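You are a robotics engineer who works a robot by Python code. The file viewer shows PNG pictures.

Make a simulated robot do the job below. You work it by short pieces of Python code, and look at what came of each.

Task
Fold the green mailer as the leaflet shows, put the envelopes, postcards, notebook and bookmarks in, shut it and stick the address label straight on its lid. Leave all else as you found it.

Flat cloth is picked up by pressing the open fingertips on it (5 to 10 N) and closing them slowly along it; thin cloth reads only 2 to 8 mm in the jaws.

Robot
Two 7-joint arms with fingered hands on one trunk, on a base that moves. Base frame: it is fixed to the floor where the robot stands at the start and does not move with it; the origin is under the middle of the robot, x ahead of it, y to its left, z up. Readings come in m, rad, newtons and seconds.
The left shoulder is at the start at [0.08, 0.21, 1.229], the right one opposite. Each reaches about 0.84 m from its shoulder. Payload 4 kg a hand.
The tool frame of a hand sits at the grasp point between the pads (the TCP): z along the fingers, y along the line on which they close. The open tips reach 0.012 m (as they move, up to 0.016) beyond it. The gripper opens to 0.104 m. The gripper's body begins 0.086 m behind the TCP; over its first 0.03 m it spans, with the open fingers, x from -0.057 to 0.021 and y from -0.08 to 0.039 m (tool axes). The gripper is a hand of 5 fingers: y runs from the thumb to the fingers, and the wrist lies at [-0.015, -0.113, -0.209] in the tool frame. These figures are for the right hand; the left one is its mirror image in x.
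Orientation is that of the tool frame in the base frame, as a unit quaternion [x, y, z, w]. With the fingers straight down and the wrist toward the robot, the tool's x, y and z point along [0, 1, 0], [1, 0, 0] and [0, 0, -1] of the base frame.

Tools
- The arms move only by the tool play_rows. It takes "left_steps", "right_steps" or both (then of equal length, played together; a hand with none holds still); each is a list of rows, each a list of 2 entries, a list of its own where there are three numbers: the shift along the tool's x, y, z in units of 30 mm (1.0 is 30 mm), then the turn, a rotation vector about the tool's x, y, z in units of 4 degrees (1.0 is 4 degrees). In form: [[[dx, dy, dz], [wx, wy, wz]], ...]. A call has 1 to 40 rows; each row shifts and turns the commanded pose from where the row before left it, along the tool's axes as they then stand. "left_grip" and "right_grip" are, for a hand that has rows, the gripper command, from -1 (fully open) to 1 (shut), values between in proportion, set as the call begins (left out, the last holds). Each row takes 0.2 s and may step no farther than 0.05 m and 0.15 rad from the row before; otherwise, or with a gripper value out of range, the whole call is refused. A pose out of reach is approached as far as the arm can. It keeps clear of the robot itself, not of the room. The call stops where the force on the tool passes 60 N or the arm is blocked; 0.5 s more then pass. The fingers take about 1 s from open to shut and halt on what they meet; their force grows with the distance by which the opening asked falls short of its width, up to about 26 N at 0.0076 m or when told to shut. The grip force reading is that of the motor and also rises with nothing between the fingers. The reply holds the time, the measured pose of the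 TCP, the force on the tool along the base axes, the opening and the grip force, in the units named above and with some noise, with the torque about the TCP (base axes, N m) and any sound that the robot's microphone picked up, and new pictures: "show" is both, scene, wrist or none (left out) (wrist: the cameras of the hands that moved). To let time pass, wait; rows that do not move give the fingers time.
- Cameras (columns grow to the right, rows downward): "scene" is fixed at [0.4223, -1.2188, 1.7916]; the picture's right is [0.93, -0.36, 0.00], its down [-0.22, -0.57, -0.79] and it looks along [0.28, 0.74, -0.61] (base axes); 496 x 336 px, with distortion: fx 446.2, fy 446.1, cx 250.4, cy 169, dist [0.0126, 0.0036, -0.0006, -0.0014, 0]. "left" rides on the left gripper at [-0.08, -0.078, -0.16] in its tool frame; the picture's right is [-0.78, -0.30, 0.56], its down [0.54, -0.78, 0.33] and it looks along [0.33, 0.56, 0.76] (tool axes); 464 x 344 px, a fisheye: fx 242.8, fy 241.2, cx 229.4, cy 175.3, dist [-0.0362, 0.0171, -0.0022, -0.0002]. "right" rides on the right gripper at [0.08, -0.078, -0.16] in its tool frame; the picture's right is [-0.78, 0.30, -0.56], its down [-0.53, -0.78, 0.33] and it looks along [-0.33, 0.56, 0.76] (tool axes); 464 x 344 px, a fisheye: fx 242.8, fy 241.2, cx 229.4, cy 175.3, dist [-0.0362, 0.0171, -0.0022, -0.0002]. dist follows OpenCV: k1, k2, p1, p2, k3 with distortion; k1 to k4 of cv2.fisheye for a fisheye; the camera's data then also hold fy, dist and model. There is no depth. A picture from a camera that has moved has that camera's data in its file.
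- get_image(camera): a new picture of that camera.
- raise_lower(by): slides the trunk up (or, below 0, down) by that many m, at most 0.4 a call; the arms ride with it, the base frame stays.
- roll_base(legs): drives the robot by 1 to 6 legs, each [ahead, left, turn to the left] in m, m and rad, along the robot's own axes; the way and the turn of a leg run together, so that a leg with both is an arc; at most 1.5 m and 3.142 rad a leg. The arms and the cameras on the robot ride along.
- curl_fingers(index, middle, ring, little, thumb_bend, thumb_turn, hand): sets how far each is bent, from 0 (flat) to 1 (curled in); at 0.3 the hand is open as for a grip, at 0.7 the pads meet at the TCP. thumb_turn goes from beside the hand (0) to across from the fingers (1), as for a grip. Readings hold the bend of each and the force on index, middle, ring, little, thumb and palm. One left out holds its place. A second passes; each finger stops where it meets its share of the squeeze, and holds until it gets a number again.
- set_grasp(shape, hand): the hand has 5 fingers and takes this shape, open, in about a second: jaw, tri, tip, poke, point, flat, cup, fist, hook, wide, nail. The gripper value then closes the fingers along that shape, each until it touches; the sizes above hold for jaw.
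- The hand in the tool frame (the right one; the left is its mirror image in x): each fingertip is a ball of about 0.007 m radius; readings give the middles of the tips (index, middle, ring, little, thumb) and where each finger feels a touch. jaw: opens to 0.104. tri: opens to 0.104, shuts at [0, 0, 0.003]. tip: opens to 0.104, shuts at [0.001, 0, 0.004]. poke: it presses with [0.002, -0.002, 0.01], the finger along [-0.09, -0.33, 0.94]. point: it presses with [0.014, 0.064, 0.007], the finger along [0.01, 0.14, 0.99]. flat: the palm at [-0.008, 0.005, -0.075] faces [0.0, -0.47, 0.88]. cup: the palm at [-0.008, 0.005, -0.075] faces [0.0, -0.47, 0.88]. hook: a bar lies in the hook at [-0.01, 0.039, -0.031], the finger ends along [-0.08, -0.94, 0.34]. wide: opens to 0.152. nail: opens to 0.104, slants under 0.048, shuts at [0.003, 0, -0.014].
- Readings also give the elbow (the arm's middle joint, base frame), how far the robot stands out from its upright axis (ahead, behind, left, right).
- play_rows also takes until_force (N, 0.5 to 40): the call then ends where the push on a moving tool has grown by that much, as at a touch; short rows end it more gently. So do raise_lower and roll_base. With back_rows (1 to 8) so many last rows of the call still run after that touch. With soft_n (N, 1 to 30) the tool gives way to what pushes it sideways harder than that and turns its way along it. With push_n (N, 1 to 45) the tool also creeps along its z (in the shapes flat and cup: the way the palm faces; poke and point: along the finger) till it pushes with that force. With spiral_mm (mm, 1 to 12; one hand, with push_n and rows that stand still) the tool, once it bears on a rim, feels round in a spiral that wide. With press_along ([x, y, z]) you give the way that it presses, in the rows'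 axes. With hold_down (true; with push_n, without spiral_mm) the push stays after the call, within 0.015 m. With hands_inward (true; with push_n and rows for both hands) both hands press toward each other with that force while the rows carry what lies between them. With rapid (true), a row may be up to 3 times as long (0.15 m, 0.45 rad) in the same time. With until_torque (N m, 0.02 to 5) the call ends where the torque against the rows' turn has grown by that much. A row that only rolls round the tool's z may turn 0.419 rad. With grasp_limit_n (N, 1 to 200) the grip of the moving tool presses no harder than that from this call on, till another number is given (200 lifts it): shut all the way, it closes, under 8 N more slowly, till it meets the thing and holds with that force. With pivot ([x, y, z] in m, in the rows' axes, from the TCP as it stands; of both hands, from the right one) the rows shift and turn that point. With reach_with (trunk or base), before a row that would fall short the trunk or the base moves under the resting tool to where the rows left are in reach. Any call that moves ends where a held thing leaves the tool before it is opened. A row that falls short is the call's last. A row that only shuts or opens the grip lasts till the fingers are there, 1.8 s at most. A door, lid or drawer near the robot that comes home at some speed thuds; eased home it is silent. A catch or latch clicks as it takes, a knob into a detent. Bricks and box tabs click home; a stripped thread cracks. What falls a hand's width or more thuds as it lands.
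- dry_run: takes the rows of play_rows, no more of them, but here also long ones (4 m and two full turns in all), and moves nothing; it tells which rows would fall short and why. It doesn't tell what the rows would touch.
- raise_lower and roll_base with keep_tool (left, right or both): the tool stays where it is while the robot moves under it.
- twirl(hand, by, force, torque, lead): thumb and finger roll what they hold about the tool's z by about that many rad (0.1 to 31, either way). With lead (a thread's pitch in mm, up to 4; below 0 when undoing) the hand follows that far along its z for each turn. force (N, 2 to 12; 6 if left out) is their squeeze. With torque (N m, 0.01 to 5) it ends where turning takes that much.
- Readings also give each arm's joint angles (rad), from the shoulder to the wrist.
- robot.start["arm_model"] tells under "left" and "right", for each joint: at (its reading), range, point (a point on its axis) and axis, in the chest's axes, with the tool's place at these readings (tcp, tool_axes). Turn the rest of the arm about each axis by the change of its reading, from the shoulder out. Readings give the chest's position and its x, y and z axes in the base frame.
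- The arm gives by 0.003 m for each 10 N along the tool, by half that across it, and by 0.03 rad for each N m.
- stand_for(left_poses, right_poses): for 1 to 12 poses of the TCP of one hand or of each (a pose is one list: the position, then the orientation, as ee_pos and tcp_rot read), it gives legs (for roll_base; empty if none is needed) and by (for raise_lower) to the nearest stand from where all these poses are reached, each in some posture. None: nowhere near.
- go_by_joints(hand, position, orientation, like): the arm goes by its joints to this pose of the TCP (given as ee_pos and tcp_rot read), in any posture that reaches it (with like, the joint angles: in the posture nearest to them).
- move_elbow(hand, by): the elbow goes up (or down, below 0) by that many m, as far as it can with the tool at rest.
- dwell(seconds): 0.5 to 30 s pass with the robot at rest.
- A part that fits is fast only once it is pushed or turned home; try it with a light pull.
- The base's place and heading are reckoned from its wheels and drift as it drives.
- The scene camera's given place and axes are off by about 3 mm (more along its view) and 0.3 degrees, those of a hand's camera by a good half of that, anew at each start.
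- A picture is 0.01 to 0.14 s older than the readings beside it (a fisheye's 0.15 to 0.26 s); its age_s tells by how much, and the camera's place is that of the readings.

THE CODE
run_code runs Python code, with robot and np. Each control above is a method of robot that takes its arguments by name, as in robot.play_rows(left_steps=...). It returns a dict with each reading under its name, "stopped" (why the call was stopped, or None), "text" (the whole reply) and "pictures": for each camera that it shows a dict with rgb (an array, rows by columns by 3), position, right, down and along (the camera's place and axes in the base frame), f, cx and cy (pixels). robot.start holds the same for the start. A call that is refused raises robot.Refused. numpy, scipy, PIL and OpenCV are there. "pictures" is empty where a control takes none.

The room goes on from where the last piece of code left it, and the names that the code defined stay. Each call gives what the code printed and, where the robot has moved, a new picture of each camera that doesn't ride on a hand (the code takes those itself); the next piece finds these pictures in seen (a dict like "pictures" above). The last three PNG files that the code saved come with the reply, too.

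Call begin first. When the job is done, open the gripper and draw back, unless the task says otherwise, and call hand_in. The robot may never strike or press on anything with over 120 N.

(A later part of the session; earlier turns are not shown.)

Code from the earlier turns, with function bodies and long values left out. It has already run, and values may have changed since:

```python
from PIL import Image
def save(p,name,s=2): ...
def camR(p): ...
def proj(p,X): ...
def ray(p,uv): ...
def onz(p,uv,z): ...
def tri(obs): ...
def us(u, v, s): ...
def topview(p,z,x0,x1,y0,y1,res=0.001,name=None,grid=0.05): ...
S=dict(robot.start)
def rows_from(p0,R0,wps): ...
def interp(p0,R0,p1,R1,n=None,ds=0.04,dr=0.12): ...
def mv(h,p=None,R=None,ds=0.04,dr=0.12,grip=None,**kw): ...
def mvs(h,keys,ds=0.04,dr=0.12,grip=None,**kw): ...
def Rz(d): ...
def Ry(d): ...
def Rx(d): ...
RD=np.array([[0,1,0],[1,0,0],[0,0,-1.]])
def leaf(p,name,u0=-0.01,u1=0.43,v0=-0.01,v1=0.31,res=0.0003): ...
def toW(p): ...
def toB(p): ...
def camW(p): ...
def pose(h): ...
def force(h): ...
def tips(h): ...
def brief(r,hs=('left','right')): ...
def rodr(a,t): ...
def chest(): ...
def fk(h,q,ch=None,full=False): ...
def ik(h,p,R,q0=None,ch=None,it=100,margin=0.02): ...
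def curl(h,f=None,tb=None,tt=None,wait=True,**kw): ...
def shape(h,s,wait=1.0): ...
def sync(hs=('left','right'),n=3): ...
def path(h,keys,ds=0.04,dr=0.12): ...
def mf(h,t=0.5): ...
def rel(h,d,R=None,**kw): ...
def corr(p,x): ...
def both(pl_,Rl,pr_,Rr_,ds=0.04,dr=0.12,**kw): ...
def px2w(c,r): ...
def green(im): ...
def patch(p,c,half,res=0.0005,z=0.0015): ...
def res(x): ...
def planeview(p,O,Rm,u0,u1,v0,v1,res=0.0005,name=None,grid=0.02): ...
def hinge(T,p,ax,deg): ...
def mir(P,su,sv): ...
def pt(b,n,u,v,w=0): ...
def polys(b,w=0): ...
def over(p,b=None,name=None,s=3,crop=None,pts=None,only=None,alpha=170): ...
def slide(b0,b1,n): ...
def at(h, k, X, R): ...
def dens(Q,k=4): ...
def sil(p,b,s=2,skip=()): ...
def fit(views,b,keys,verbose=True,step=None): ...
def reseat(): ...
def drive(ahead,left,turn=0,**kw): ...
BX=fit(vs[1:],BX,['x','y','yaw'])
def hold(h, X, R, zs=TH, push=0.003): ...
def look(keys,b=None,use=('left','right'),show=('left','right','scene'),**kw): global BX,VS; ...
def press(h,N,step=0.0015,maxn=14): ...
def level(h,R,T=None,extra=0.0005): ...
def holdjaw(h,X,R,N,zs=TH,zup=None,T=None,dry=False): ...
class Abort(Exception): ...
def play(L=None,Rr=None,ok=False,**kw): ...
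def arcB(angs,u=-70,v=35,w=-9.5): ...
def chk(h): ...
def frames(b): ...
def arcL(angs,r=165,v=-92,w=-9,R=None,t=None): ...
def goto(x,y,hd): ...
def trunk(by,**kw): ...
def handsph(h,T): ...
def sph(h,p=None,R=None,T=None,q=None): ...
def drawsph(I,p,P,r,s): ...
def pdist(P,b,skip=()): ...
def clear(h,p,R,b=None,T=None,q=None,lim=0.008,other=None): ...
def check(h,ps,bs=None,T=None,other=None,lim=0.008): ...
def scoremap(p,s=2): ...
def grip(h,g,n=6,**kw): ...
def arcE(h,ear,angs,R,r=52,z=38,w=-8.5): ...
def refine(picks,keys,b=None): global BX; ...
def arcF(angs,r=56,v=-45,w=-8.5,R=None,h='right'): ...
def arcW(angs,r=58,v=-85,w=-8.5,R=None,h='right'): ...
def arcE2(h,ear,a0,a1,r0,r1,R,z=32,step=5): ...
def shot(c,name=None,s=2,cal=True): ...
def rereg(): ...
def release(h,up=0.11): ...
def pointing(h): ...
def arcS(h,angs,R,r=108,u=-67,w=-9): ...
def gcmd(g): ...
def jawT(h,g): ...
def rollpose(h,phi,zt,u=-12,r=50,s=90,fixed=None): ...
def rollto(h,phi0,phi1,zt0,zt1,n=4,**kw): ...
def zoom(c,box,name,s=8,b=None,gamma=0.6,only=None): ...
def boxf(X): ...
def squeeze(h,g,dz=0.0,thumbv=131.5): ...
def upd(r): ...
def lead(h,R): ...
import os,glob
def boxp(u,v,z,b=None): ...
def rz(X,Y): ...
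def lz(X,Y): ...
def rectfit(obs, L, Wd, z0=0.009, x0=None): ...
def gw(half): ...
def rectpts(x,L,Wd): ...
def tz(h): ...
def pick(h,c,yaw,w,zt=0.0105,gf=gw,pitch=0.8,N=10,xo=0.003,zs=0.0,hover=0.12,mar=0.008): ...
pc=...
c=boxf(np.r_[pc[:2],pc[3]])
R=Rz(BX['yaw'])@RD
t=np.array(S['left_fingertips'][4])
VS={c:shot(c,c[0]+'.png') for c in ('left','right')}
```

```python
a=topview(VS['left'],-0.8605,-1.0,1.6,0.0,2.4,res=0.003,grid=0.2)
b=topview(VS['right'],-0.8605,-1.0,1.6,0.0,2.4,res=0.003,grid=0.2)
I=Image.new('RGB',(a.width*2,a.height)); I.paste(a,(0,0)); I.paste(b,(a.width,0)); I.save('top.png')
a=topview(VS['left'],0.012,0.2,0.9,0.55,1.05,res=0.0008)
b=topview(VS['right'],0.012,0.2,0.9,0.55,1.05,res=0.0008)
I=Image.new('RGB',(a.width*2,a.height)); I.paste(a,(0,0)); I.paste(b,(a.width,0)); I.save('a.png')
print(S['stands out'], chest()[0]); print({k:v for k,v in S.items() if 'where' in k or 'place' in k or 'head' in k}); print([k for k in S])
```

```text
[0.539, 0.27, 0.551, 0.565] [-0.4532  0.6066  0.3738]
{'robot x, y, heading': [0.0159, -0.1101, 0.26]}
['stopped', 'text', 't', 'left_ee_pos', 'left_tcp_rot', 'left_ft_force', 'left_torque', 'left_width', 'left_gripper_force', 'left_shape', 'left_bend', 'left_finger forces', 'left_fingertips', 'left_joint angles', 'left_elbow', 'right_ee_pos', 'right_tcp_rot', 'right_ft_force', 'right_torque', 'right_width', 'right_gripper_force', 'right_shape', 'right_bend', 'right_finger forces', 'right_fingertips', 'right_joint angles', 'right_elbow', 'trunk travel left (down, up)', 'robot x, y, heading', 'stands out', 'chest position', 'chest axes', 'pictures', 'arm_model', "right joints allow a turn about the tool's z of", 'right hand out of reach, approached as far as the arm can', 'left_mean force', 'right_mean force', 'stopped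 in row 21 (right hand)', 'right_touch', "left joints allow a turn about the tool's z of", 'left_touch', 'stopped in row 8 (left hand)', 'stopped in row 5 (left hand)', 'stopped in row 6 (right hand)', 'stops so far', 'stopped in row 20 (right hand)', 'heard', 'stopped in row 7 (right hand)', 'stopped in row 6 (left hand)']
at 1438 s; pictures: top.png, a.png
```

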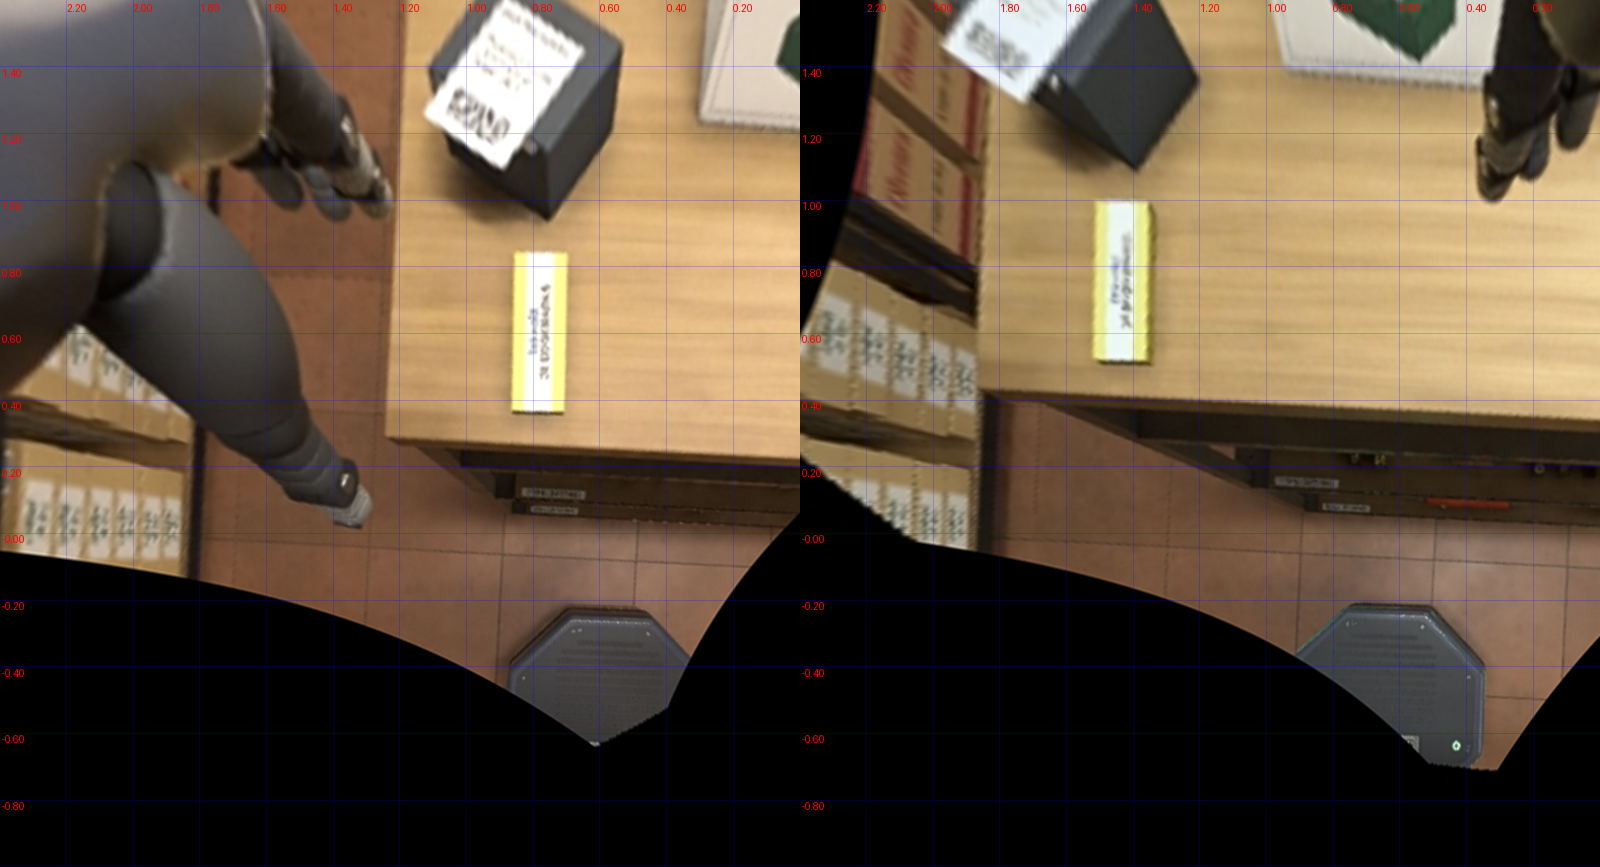

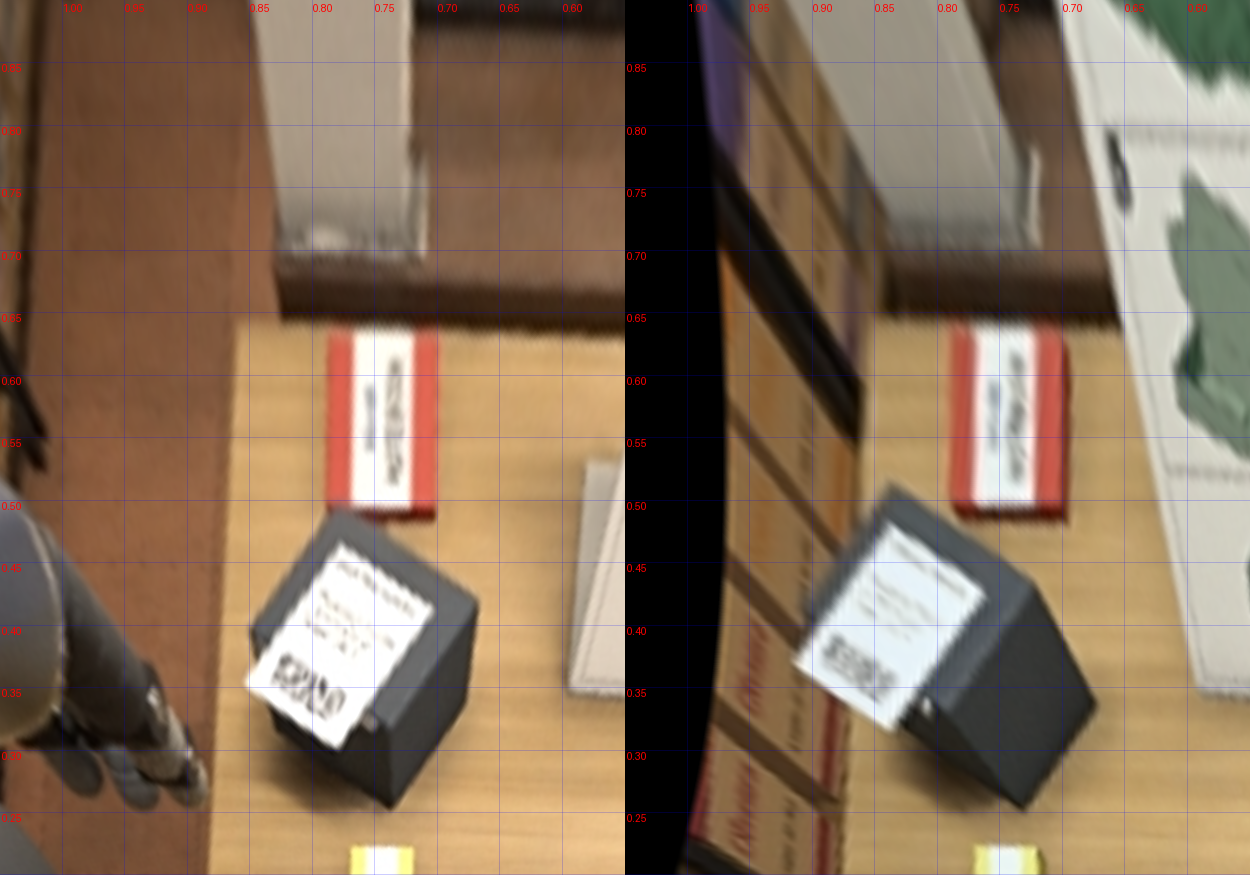

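```python
V3=dict(VS)
mv('left',[-0.15,1.0,0.25],Rz(40)@RD,dry=True)
mv('left',[-0.15,1.0,0.25],Rz(40)@RD)
robot.dwell(seconds=0.5)
p=shot('left','l.png')
topview(p,-0.8605,-1.3,1.0,0.4,2.4,res=0.003,grid=0.2,name='top.png')
```

```text
every row is in reach
left fingertips at the last pose, as now bent (base frame): [[0.231, 0.4, 1.106], [0.217, 0.409, 1.105], [0.203, 0.418, 1.109], [0.189, 0.425, 1.128], [0.162, 0.303, 1.107]]
t=1443.0 stop=None
  l p=[-0.1493  1.0008  0.2477] F=[ 0.6 -0.2 -0.4] w=0.0968 ff=[0.0, 0.0, 0.0, 0.0, 0.0, 0.0]
  extra {'stops so far': '1, the hardest at 62 N'}
at 1445 s; pictures: scene, l.png, top.png
```

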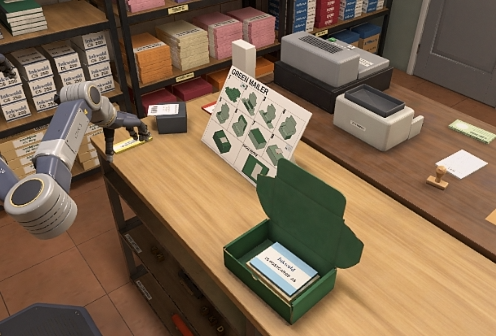

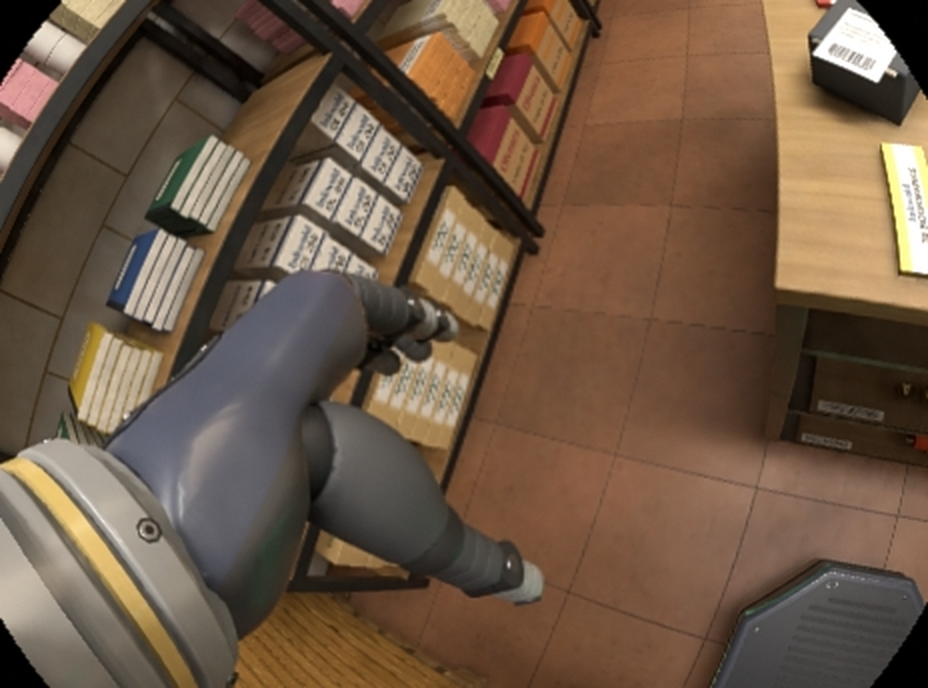

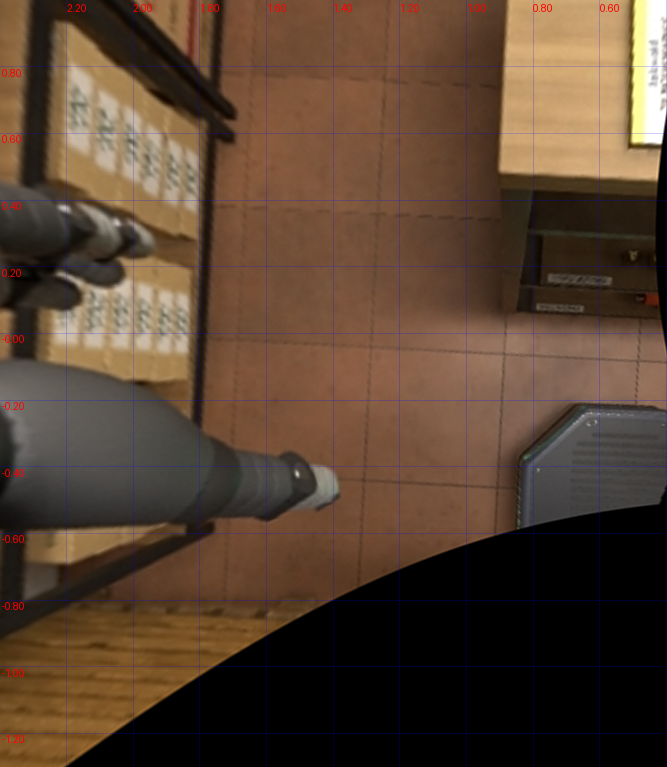

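```python
def basew():
    x,y,h=S['robot x, y, heading']; return toW(np.array([x,y,0.]))[:2],np.degrees(h)-16.75
def gob(x,y,hd=None,turnfirst=False):
    b,h0=basew(); legs=[]
    if turnfirst and hd is not None:
        legs.append([0.,0.,float(np.radians(hd-h0))]); h0=hd; hd=None
    d=Rz(h0).T@np.array([x-b[0],y-b[1],0])
    if np.linalg.norm(d)>0.004: legs.append([float(d[0]),float(d[1]),0.0])
    if hd is not None and abs(hd-h0)>0.4: legs.append([0.,0.,float(np.radians(hd-h0))])
    r=upd(robot.roll_base(legs=legs)); sync(); brief(r); print(basew(),chest()[0],S['stands out'])
    if r['stopped']: raise Abort(r['stopped'])
print(basew())
both([-0.03,0.80,0.28],Rz(-15)@RD,[-0.03,0.39,0.28],Rz(15)@RD,quiet=True)
print(S['stands out'],toW(S['left_elbow']),toW(S['right_elbow']))
gob(-0.45,0.75)
gob(-0.45,0.75,-92)
robot.dwell(seconds=0.5)
VS={c:shot(c,c[0]+'.png') for c in ('left','right')}
```

```text
(array([-0.4537,  0.6064]), np.float64(-1.7385057675724305))
[0.511, 0.27, 0.559, 0.561] [-0.2449  1.0888  0.361 ] [-0.309   0.1072  0.4267]
t=1450.9 stop=None
  l p=[-0.0252  0.939   0.2791] F=[ 0.4 -0.1 -0.2] w=0.0968 ff=[0.1, 0.1, 0.0, 0.1, 0.0, 0.0]
  r p=[-0.0251  0.5308  0.2796] F=[1.1 0.3 0.4] w=0.0979 ff=[0.0, 0.0, 0.0, 0.1, 0.0, 0.1]
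  extra {'stops so far': '1, the hardest at 62 N'}
(array([-0.4506,  0.7532]), np.float64(-1.8530973265985953)) [-0.4478  0.7499  0.3747] [0.511, 0.27, 0.56, 0.561]
t=1458.3 stop=None
  l p=[-0.2837  0.3147  0.2789] F=[-0.2  0.5  0.4] w=0.0968 ff=[0.1, 0.0, 0.1, 0.0, 0.1, 0.2]
  r p=[-0.6908  0.3365  0.28  ] F=[-0.2 -0.   0.6] w=0.0979 ff=[0.1, 0.1, 0.1, 0.1, 0.0, 0.1]
  extra {'stops so far': '1, the hardest at 62 N'}
(array([-0.4521,  0.7539]), np.float64(-94.9014432558443)) [-0.4512  0.748   0.3759] [0.511, 0.27, 0.56, 0.561]
at 1464 s; pictures: scene, l.png, r.png
```

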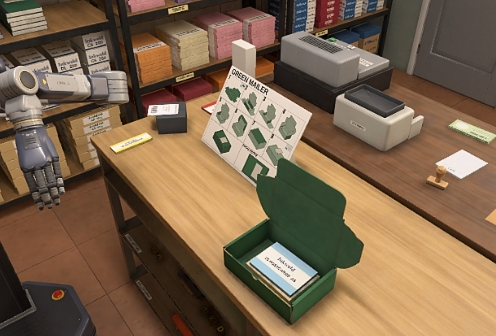

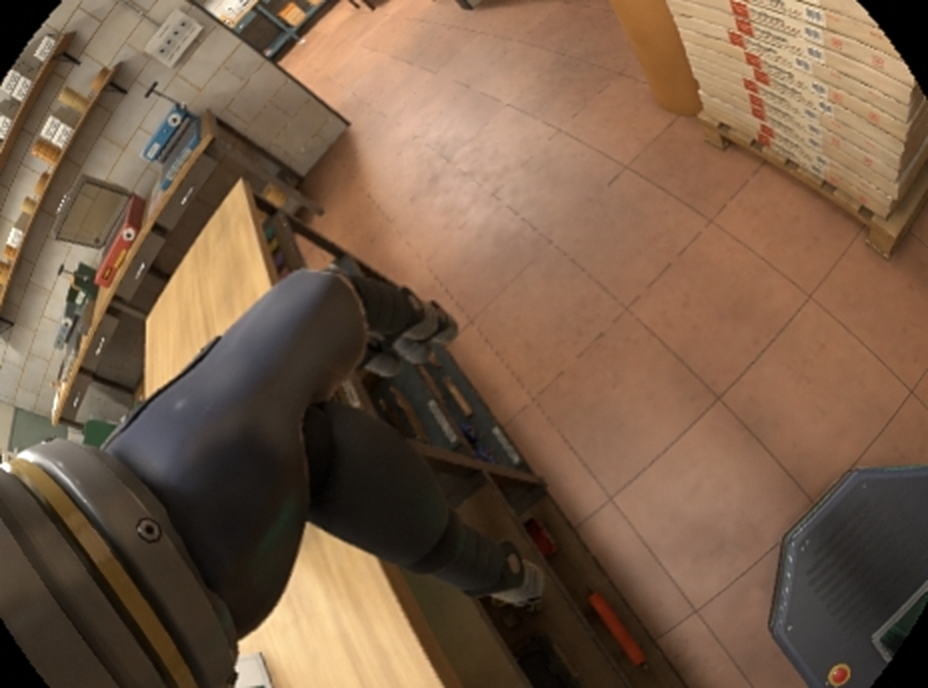

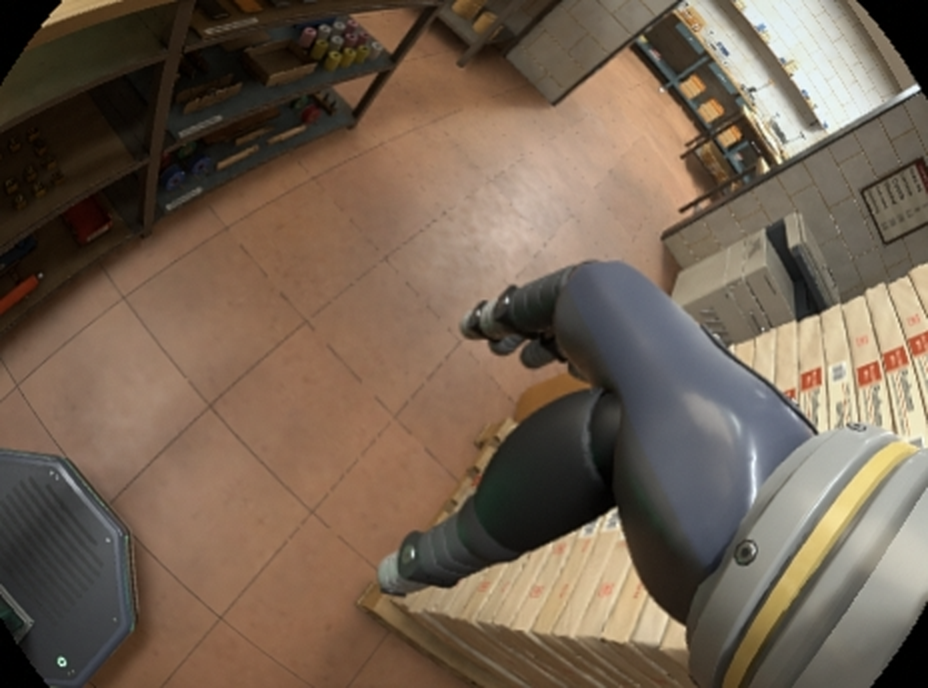

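```python
a=topview(VS['left'],-0.8605,-2.0,0.4,-1.2,1.2,res=0.003,grid=0.2)
b=topview(VS['right'],-0.8605,-2.0,0.4,-1.2,1.2,res=0.003,grid=0.2)
I=Image.new('RGB',(a.width*2,a.height)); I.paste(a,(0,0)); I.paste(b,(a.width,0)); I.save('top.png')
print(toW(S['left_elbow']),toW(S['right_elbow']))
```

```text
[0.0178 0.5158 0.3565] [-0.9575  0.63    0.4223]
at 1464 s; pictures: top.png
```

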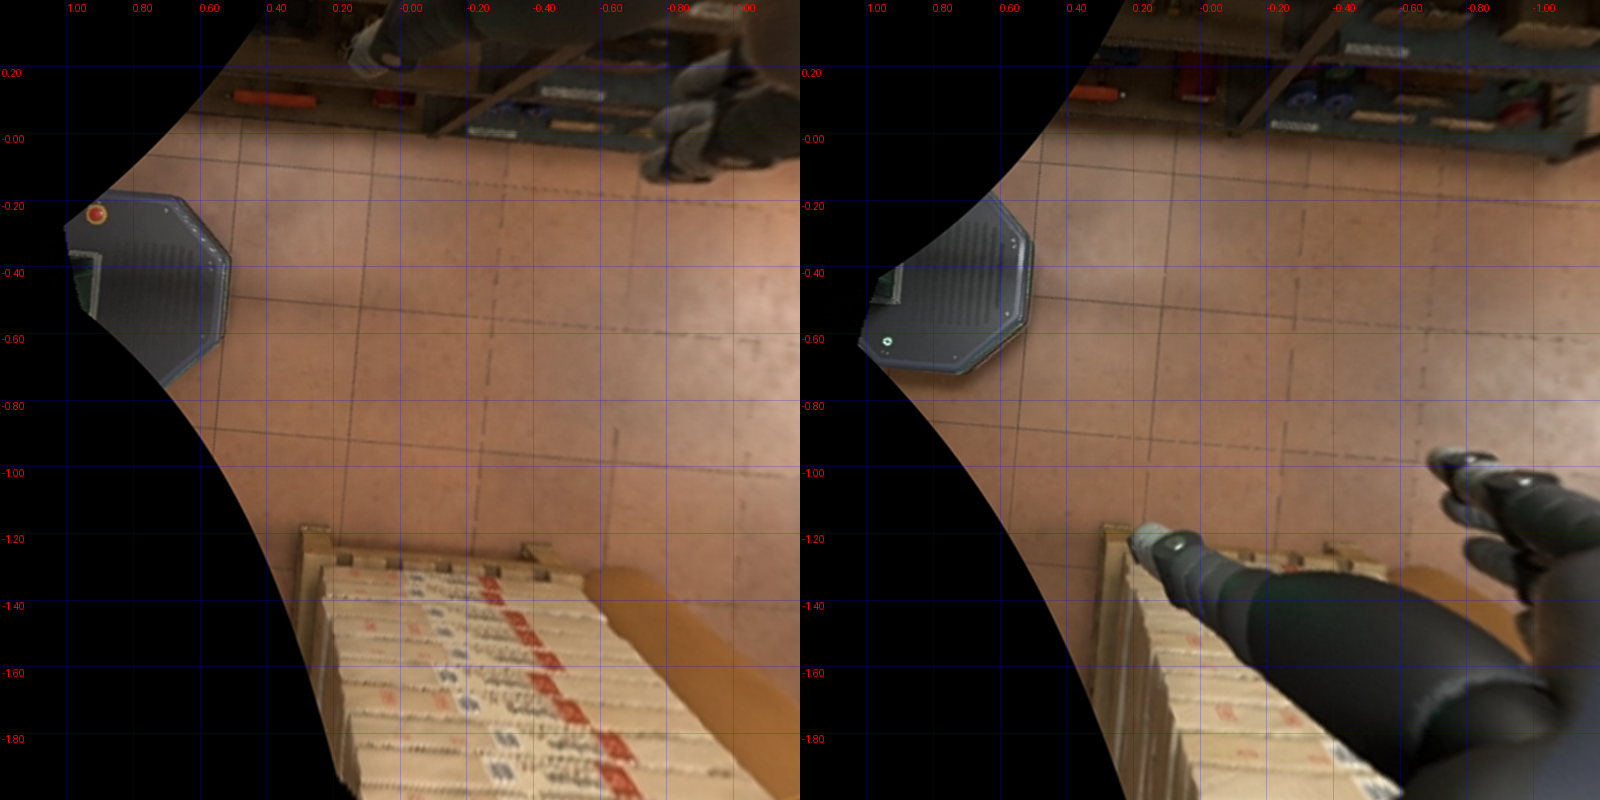

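```python
gob(-0.30,1.27)
robot.dwell(seconds=0.5)
VS={c:shot(c,c[0]+'.png') for c in ('left','right')}
a=topview(VS['left'],-0.8605,-1.0,1.4,0.2,2.2,res=0.003,grid=0.2)
b=topview(VS['right'],-0.8605,-1.0,1.4,0.2,2.2,res=0.003,grid=0.2)
I=Image.new('RGB',(a.width*2,a.height)); I.paste(a,(0,0)); I.paste(b,(a.width,0)); I.save('top.png')
```

```text
t=1469.3 stop=None
  l p=[-0.134   0.8185  0.279 ] F=[ 0.3 -0.1  0.5] w=0.0968 ff=[0.0, 0.1, 0.0, 0.0, 0.0, 0.1]
  r p=[-0.5426  0.8412  0.2801] F=[ 0.4  0.1 -0.1] w=0.0979 ff=[0.1, 0.1, 0.0, 0.0, 0.0, 0.0]
  extra {'stops so far': '1, the hardest at 62 N'}
(array([-0.3028,  1.2593]), np.float64(-94.78685169681813)) [-0.302   1.2521  0.3757] [0.511, 0.27, 0.56, 0.561]
at 1475 s; pictures: scene, l.png, r.png, top.png
```

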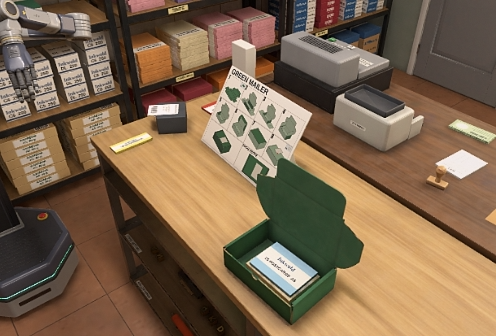

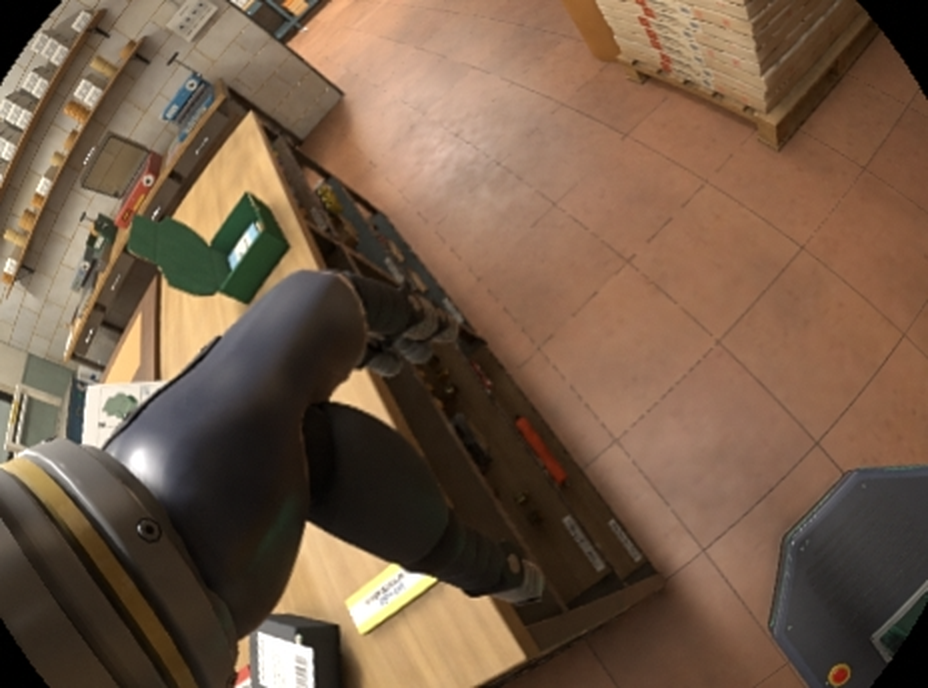

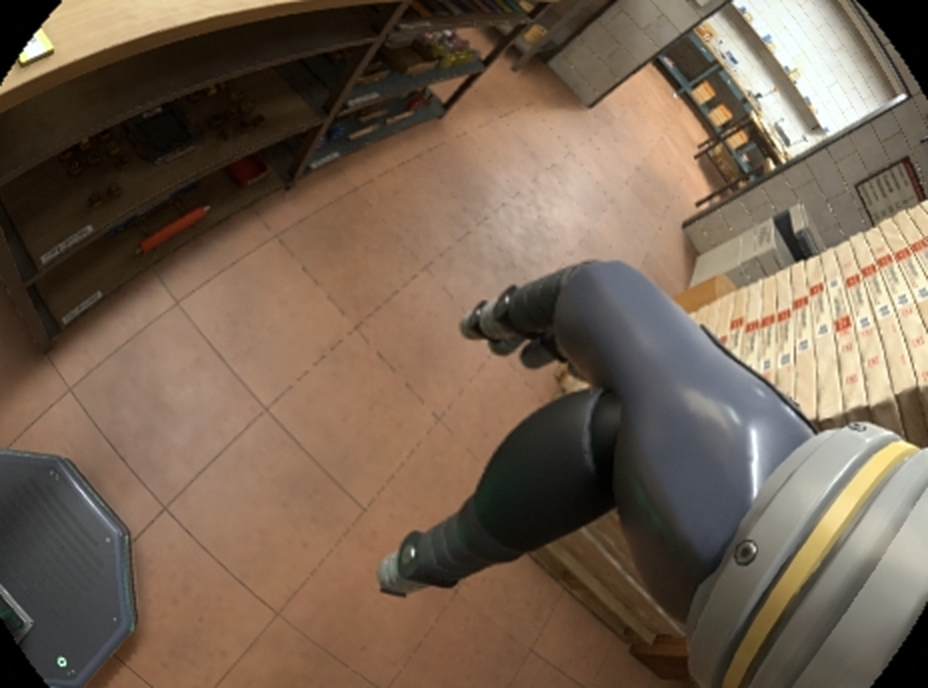

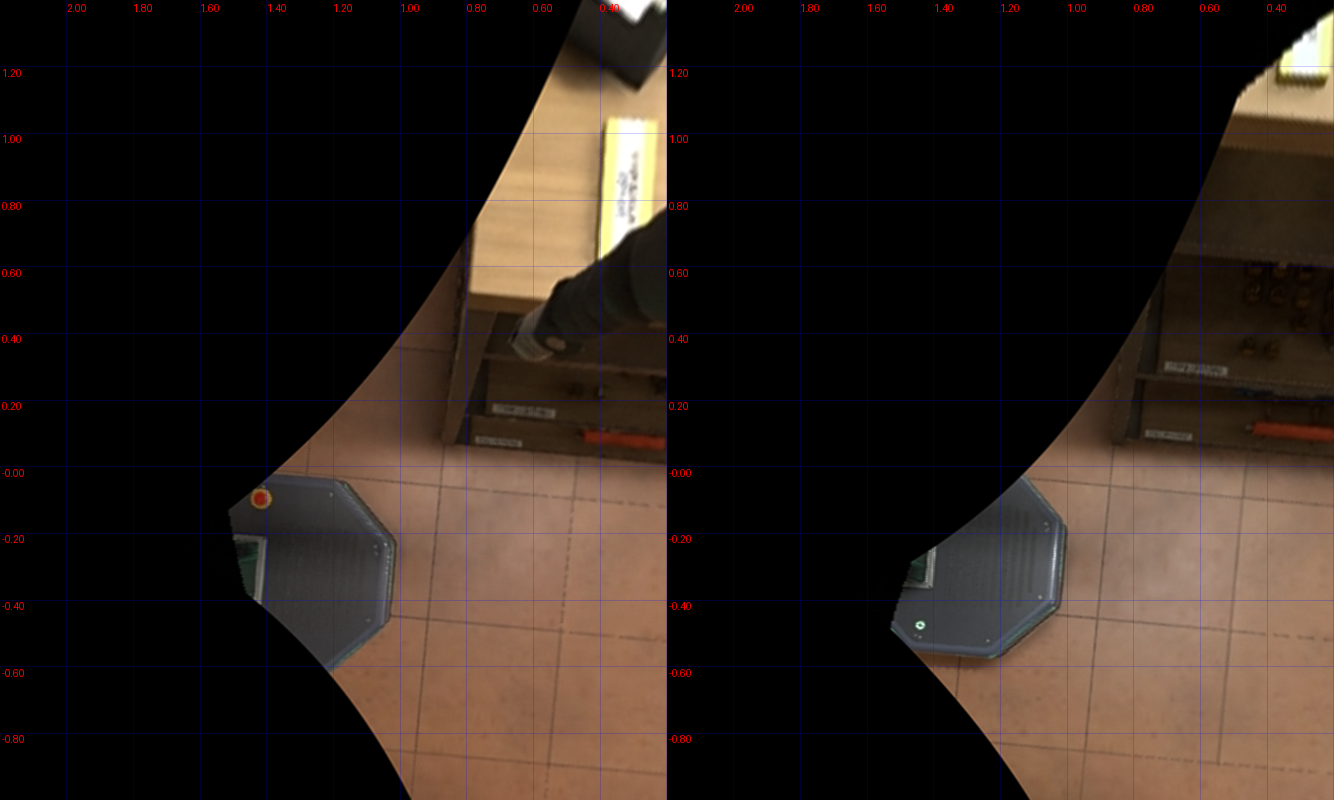

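```python
gob(0.33,1.24)
robot.dwell(seconds=0.5)
VS={c:shot(c,c[0]+'.png') for c in ('left','right')}
print(toW(S['left_elbow']),toW(S['right_elbow']))
```

```text
t=1480.7 stop=None
  l p=[0.4977 0.8031 0.2788] F=[0.2 0.4 0. ] w=0.0968 ff=[0.0, 0.0, 0.0, 0.1, 0.0, 0.2]
  r p=[0.091  0.8254 0.2783] F=[ 0.2 -0.5  0.2] w=0.0979 ff=[0.0, 0.0, 0.1, 0.0, 0.0, 0.1]
  extra {'stops so far': '1, the hardest at 62 N'}
(array([0.3312, 1.2395]), np.float64(-95.13062637389662)) [0.3311 1.237  0.3761] [0.511, 0.27, 0.56, 0.561]
[0.8041 1.0033 0.356 ] [-0.1773  1.1197  0.427 ]
at 1486 s; pictures: scene, l.png, r.png
```

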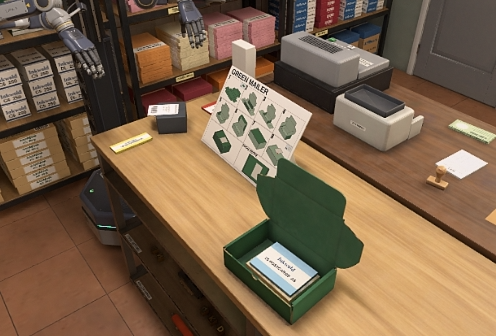

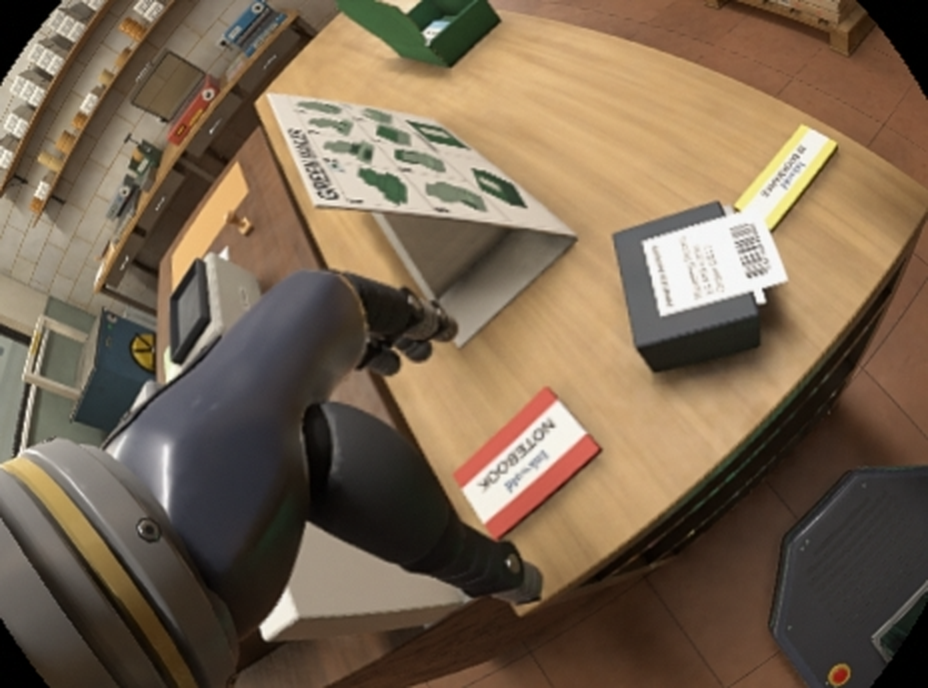

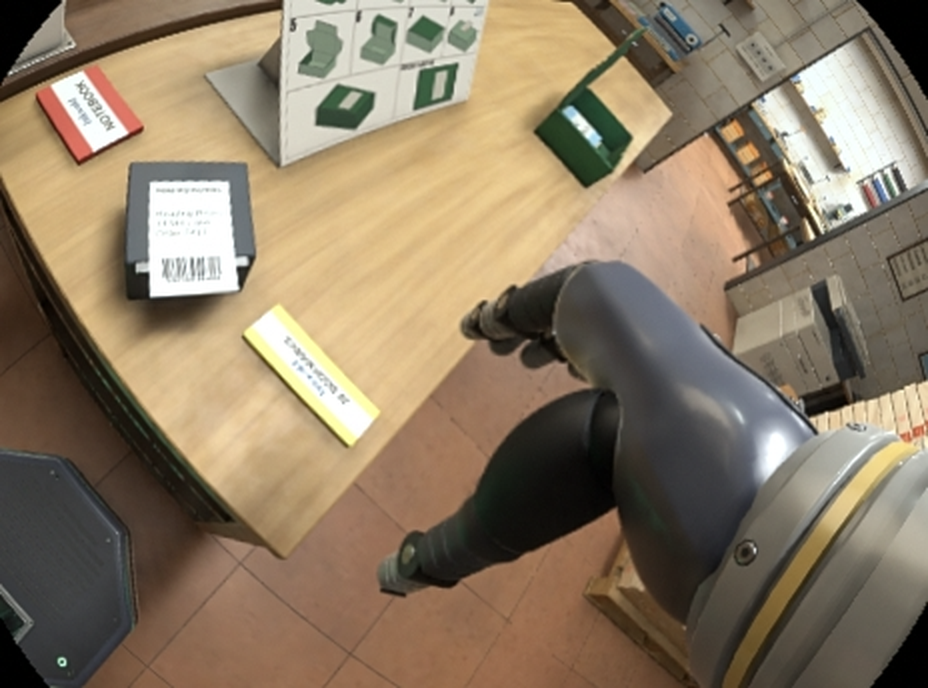

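```python
V4=dict(VS)
a=topview(VS['left'],0.012,0.40,0.75,0.58,0.92,res=0.0005)
b=topview(VS['right'],0.012,0.40,0.75,0.58,0.92,res=0.0005)
I=Image.new('RGB',(a.width*2,a.height)); I.paste(a,(0,0)); I.paste(b,(a.width,0)); I.save('top.png')
a=topview(VS['left'],0.009,0.02,0.37,0.58,0.92,res=0.0005)
b=topview(VS['right'],0.009,0.02,0.37,0.58,0.92,res=0.0005)
I=Image.new('RGB',(a.width*2,a.height)); I.paste(a,(0,0)); I.paste(b,(a.width,0)); I.save('a.png')
zoom('left',(590,170,820,390),'c.png',s=6,gamma=0.8); zoom('right',(90,130,300,350),'d.png',s=6,gamma=0.8)
a,b=Image.open('c.png'),Image.open('d.png'); I=Image.new('RGB',(a.width+b.width,a.height)); I.paste(a,(0,0)); I.paste(b,(a.width,0)); I.save('b.png')
os.remove('c.png'); os.remove('d.png')
```

```text
at 1486 s; pictures: top.png, a.png, b.png
```

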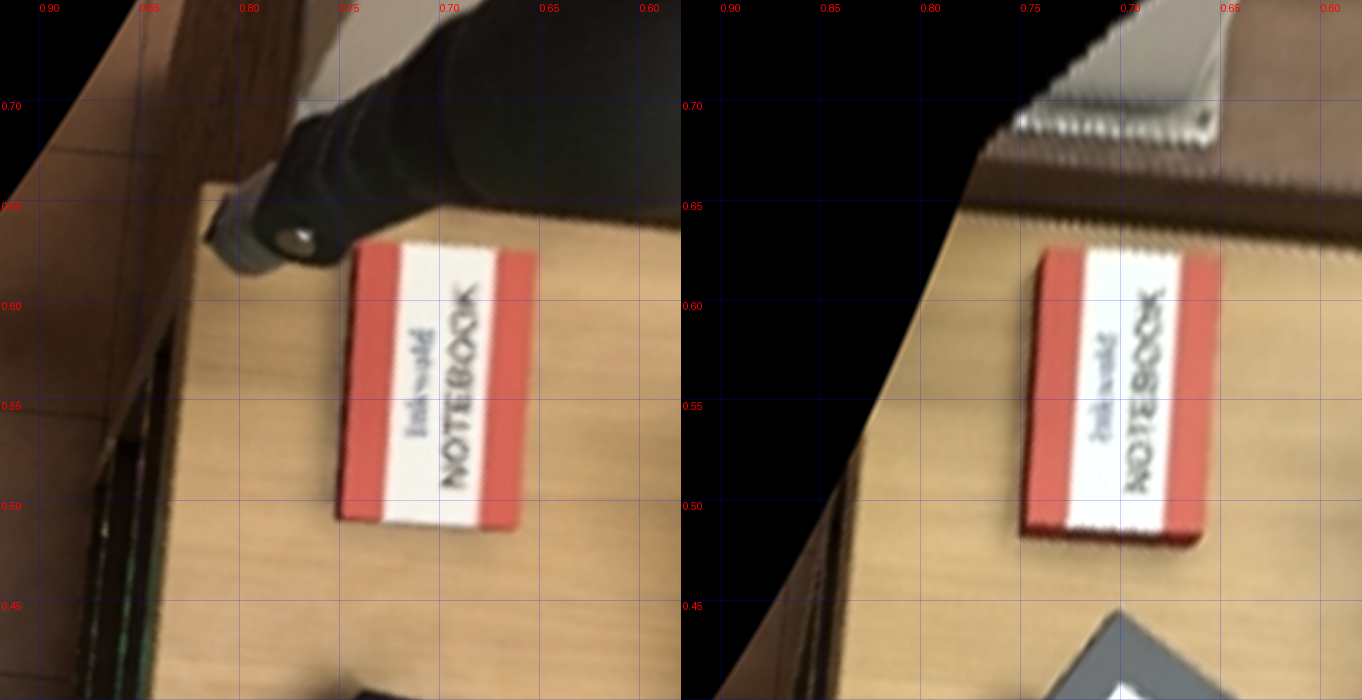

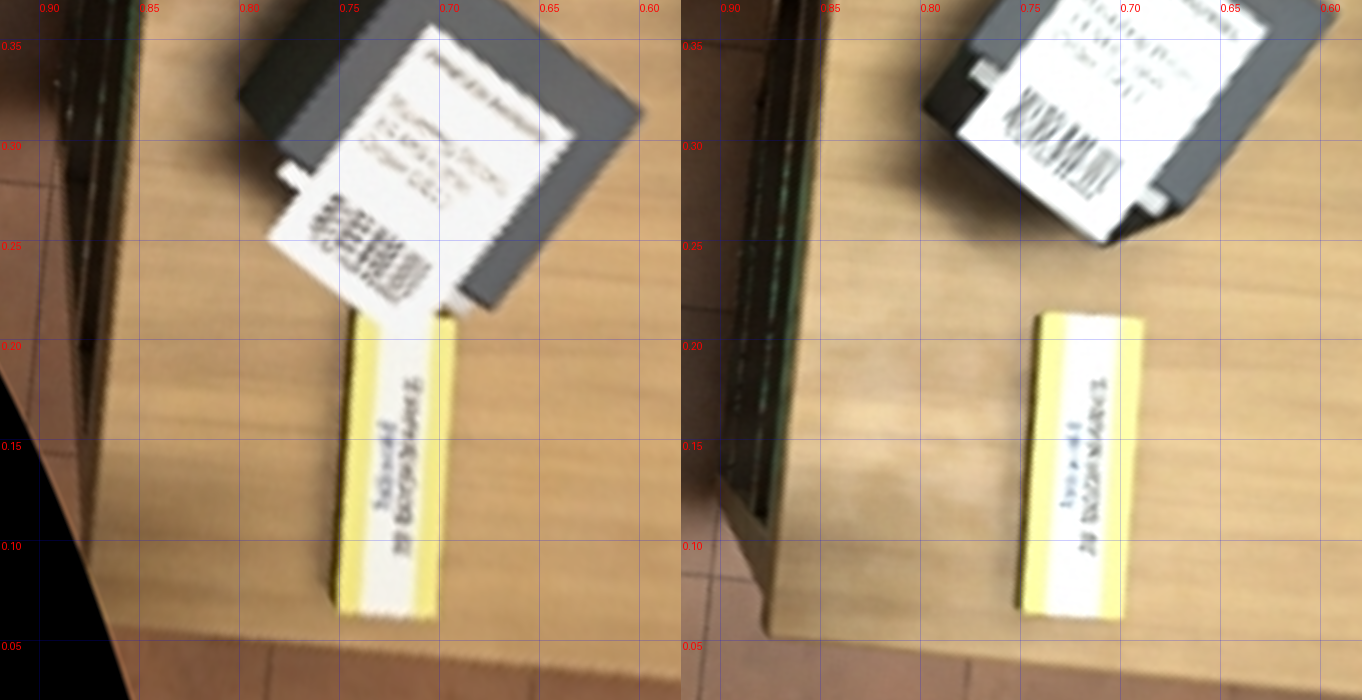

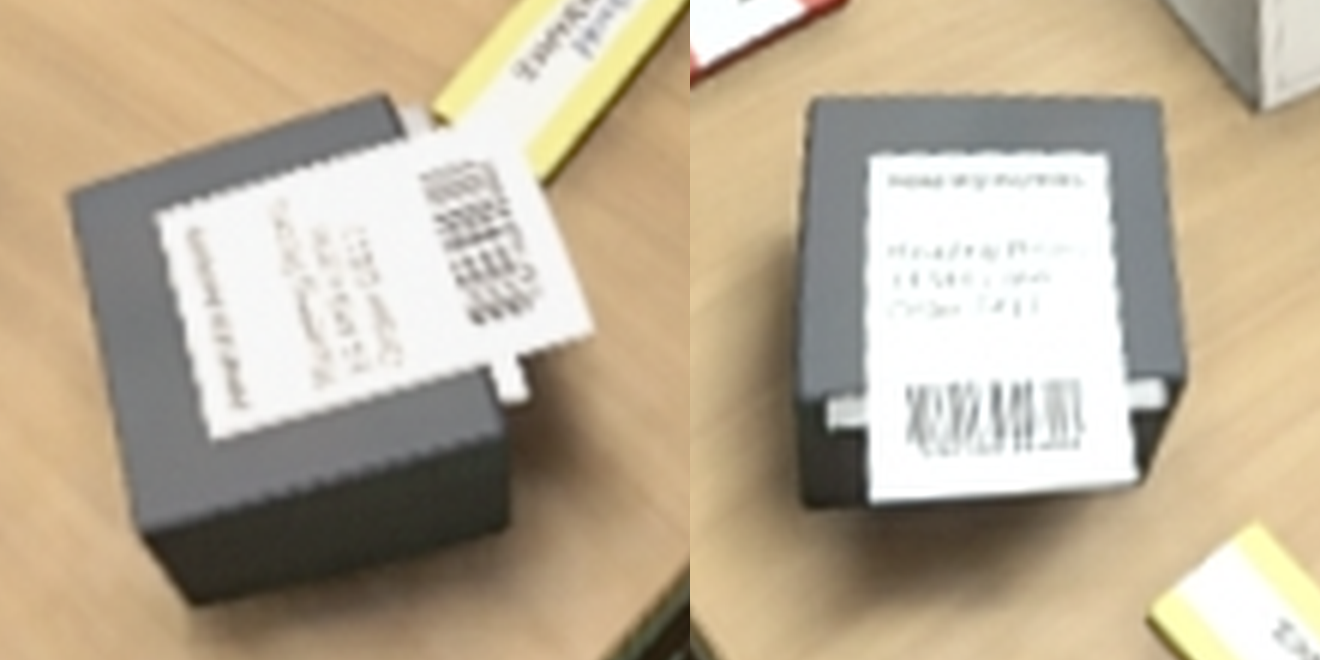

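```python
def lz2(X,Y): return us(X+1770,Y+510,6)
def rz2(X,Y): return us(X-690+270,Y+390,6)
LB=[]
for a,b in [((868,155),(213,440)),((1108,153),(155,212)),((870,502),(594,333))]:
    X,e=tri([(V4['right'],rz2(*a)),(V4['left'],lz2(*b))]); LB.append(X); print(X,e)
LB=np.array(LB); print(np.linalg.norm(LB[1]-LB[0]),np.linalg.norm(LB[2]-LB[0]))
for a,b in [((812,97),(138,532)),((1160,100),(68,195)),((800,392),(505,432)),((1187,370),(388,93)),((828,412),(515,400))]:
    X,e=tri([(V4['right'],rz2(*a)),(V4['left'],lz2(*b))]); print(X,e)
R=Rz(-93.4)@RD
mvs('left',[([0.555,0.701,0.15],R),([0.555,0.701,0.01],R)],dry=True)
mvs('right',[([0.14,0.719,0.15],R),([0.14,0.719,0.01],R)],dry=True)
```

```text
[0.3713 0.7341 0.0752] [array([-0.4,  0.4]), array([-0.4, -0.5])]
[0.324  0.6719 0.0749] [array([-0.4,  0.4]), array([-0.4, -0.4])]
[0.2806 0.8034 0.0735] [array([-0.3,  0.3]), array([-0.3, -0.3])]
0.07816995066748378 0.11418239991055114
[0.4043 0.7334 0.072 ] [array([-0.4,  0.4]), array([-0.4, -0.4])]
[0.3328 0.6399 0.0701] [array([-0.5,  0.5]), array([-0.5, -0.5])]
[0.3197 0.7986 0.0739] [array([-0.6,  0.6]), array([-0.6, -0.6])]
[0.249  0.7078 0.0754] [array([-0.9,  0.8]), array([-0.8, -0.8])]
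[0.31   0.7954 0.0723] [array([-0.5,  0.5]), array([-0.5, -0.5])]
every row is in reach
left fingertips at the last pose, as now bent (base frame): [[0.963, 0.212, 0.867], [0.979, 0.216, 0.866], [0.995, 0.219, 0.87], [1.01, 0.225, 0.889], [0.941, 0.329, 0.868]]
every row is in reach
right fingertips at the last pose, as now bent (base frame): [[0.57, 0.115, 0.867], [0.554, 0.108, 0.867], [0.538, 0.103, 0.871], [0.522, 0.104, 0.89], [0.537, 0.227, 0.869]]
at 1489 s; pictures: scene
```

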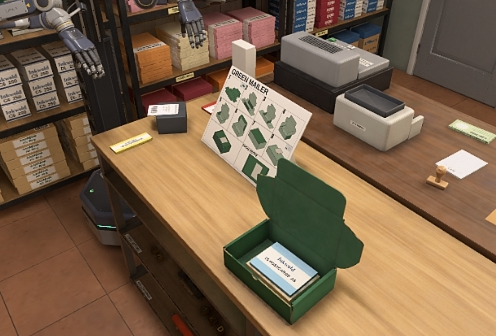

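```python
R=Rz(-93.4)@Ry(-0.8)@RD
mvs('left',[([0.53,0.73,0.18],R),([0.5545,0.7013,0.10],R),([0.5545,0.7013,0.045],R)],ds=0.02,until_force=5)
robot.dwell(seconds=0.5)
VS={c:shot(c,False) for c in ('left','right')}
NB=np.array([0.5575,0.7011,-93.4,0.012])
for c in ('left','right'): over(VS[c],None,c[0]+'.png',2,pts=rectpts(NB,0.14,0.09)+list(tips('left')))
print(toW(S['left_elbow']))
```

```text
t=1502.5 stop=None
  l p=[0.5571 0.7014 0.0437] F=[-0.9 -0.5  0.2] w=0.0968 ff=[0.0, 0.1, 0.0, 0.1, 0.1, 0.0]
  extra {'stops so far': '1, the hardest at 62 N'}
[0.7796 1.0381 0.2348]
at 1505 s; pictures: scene, l.png, r.png
```

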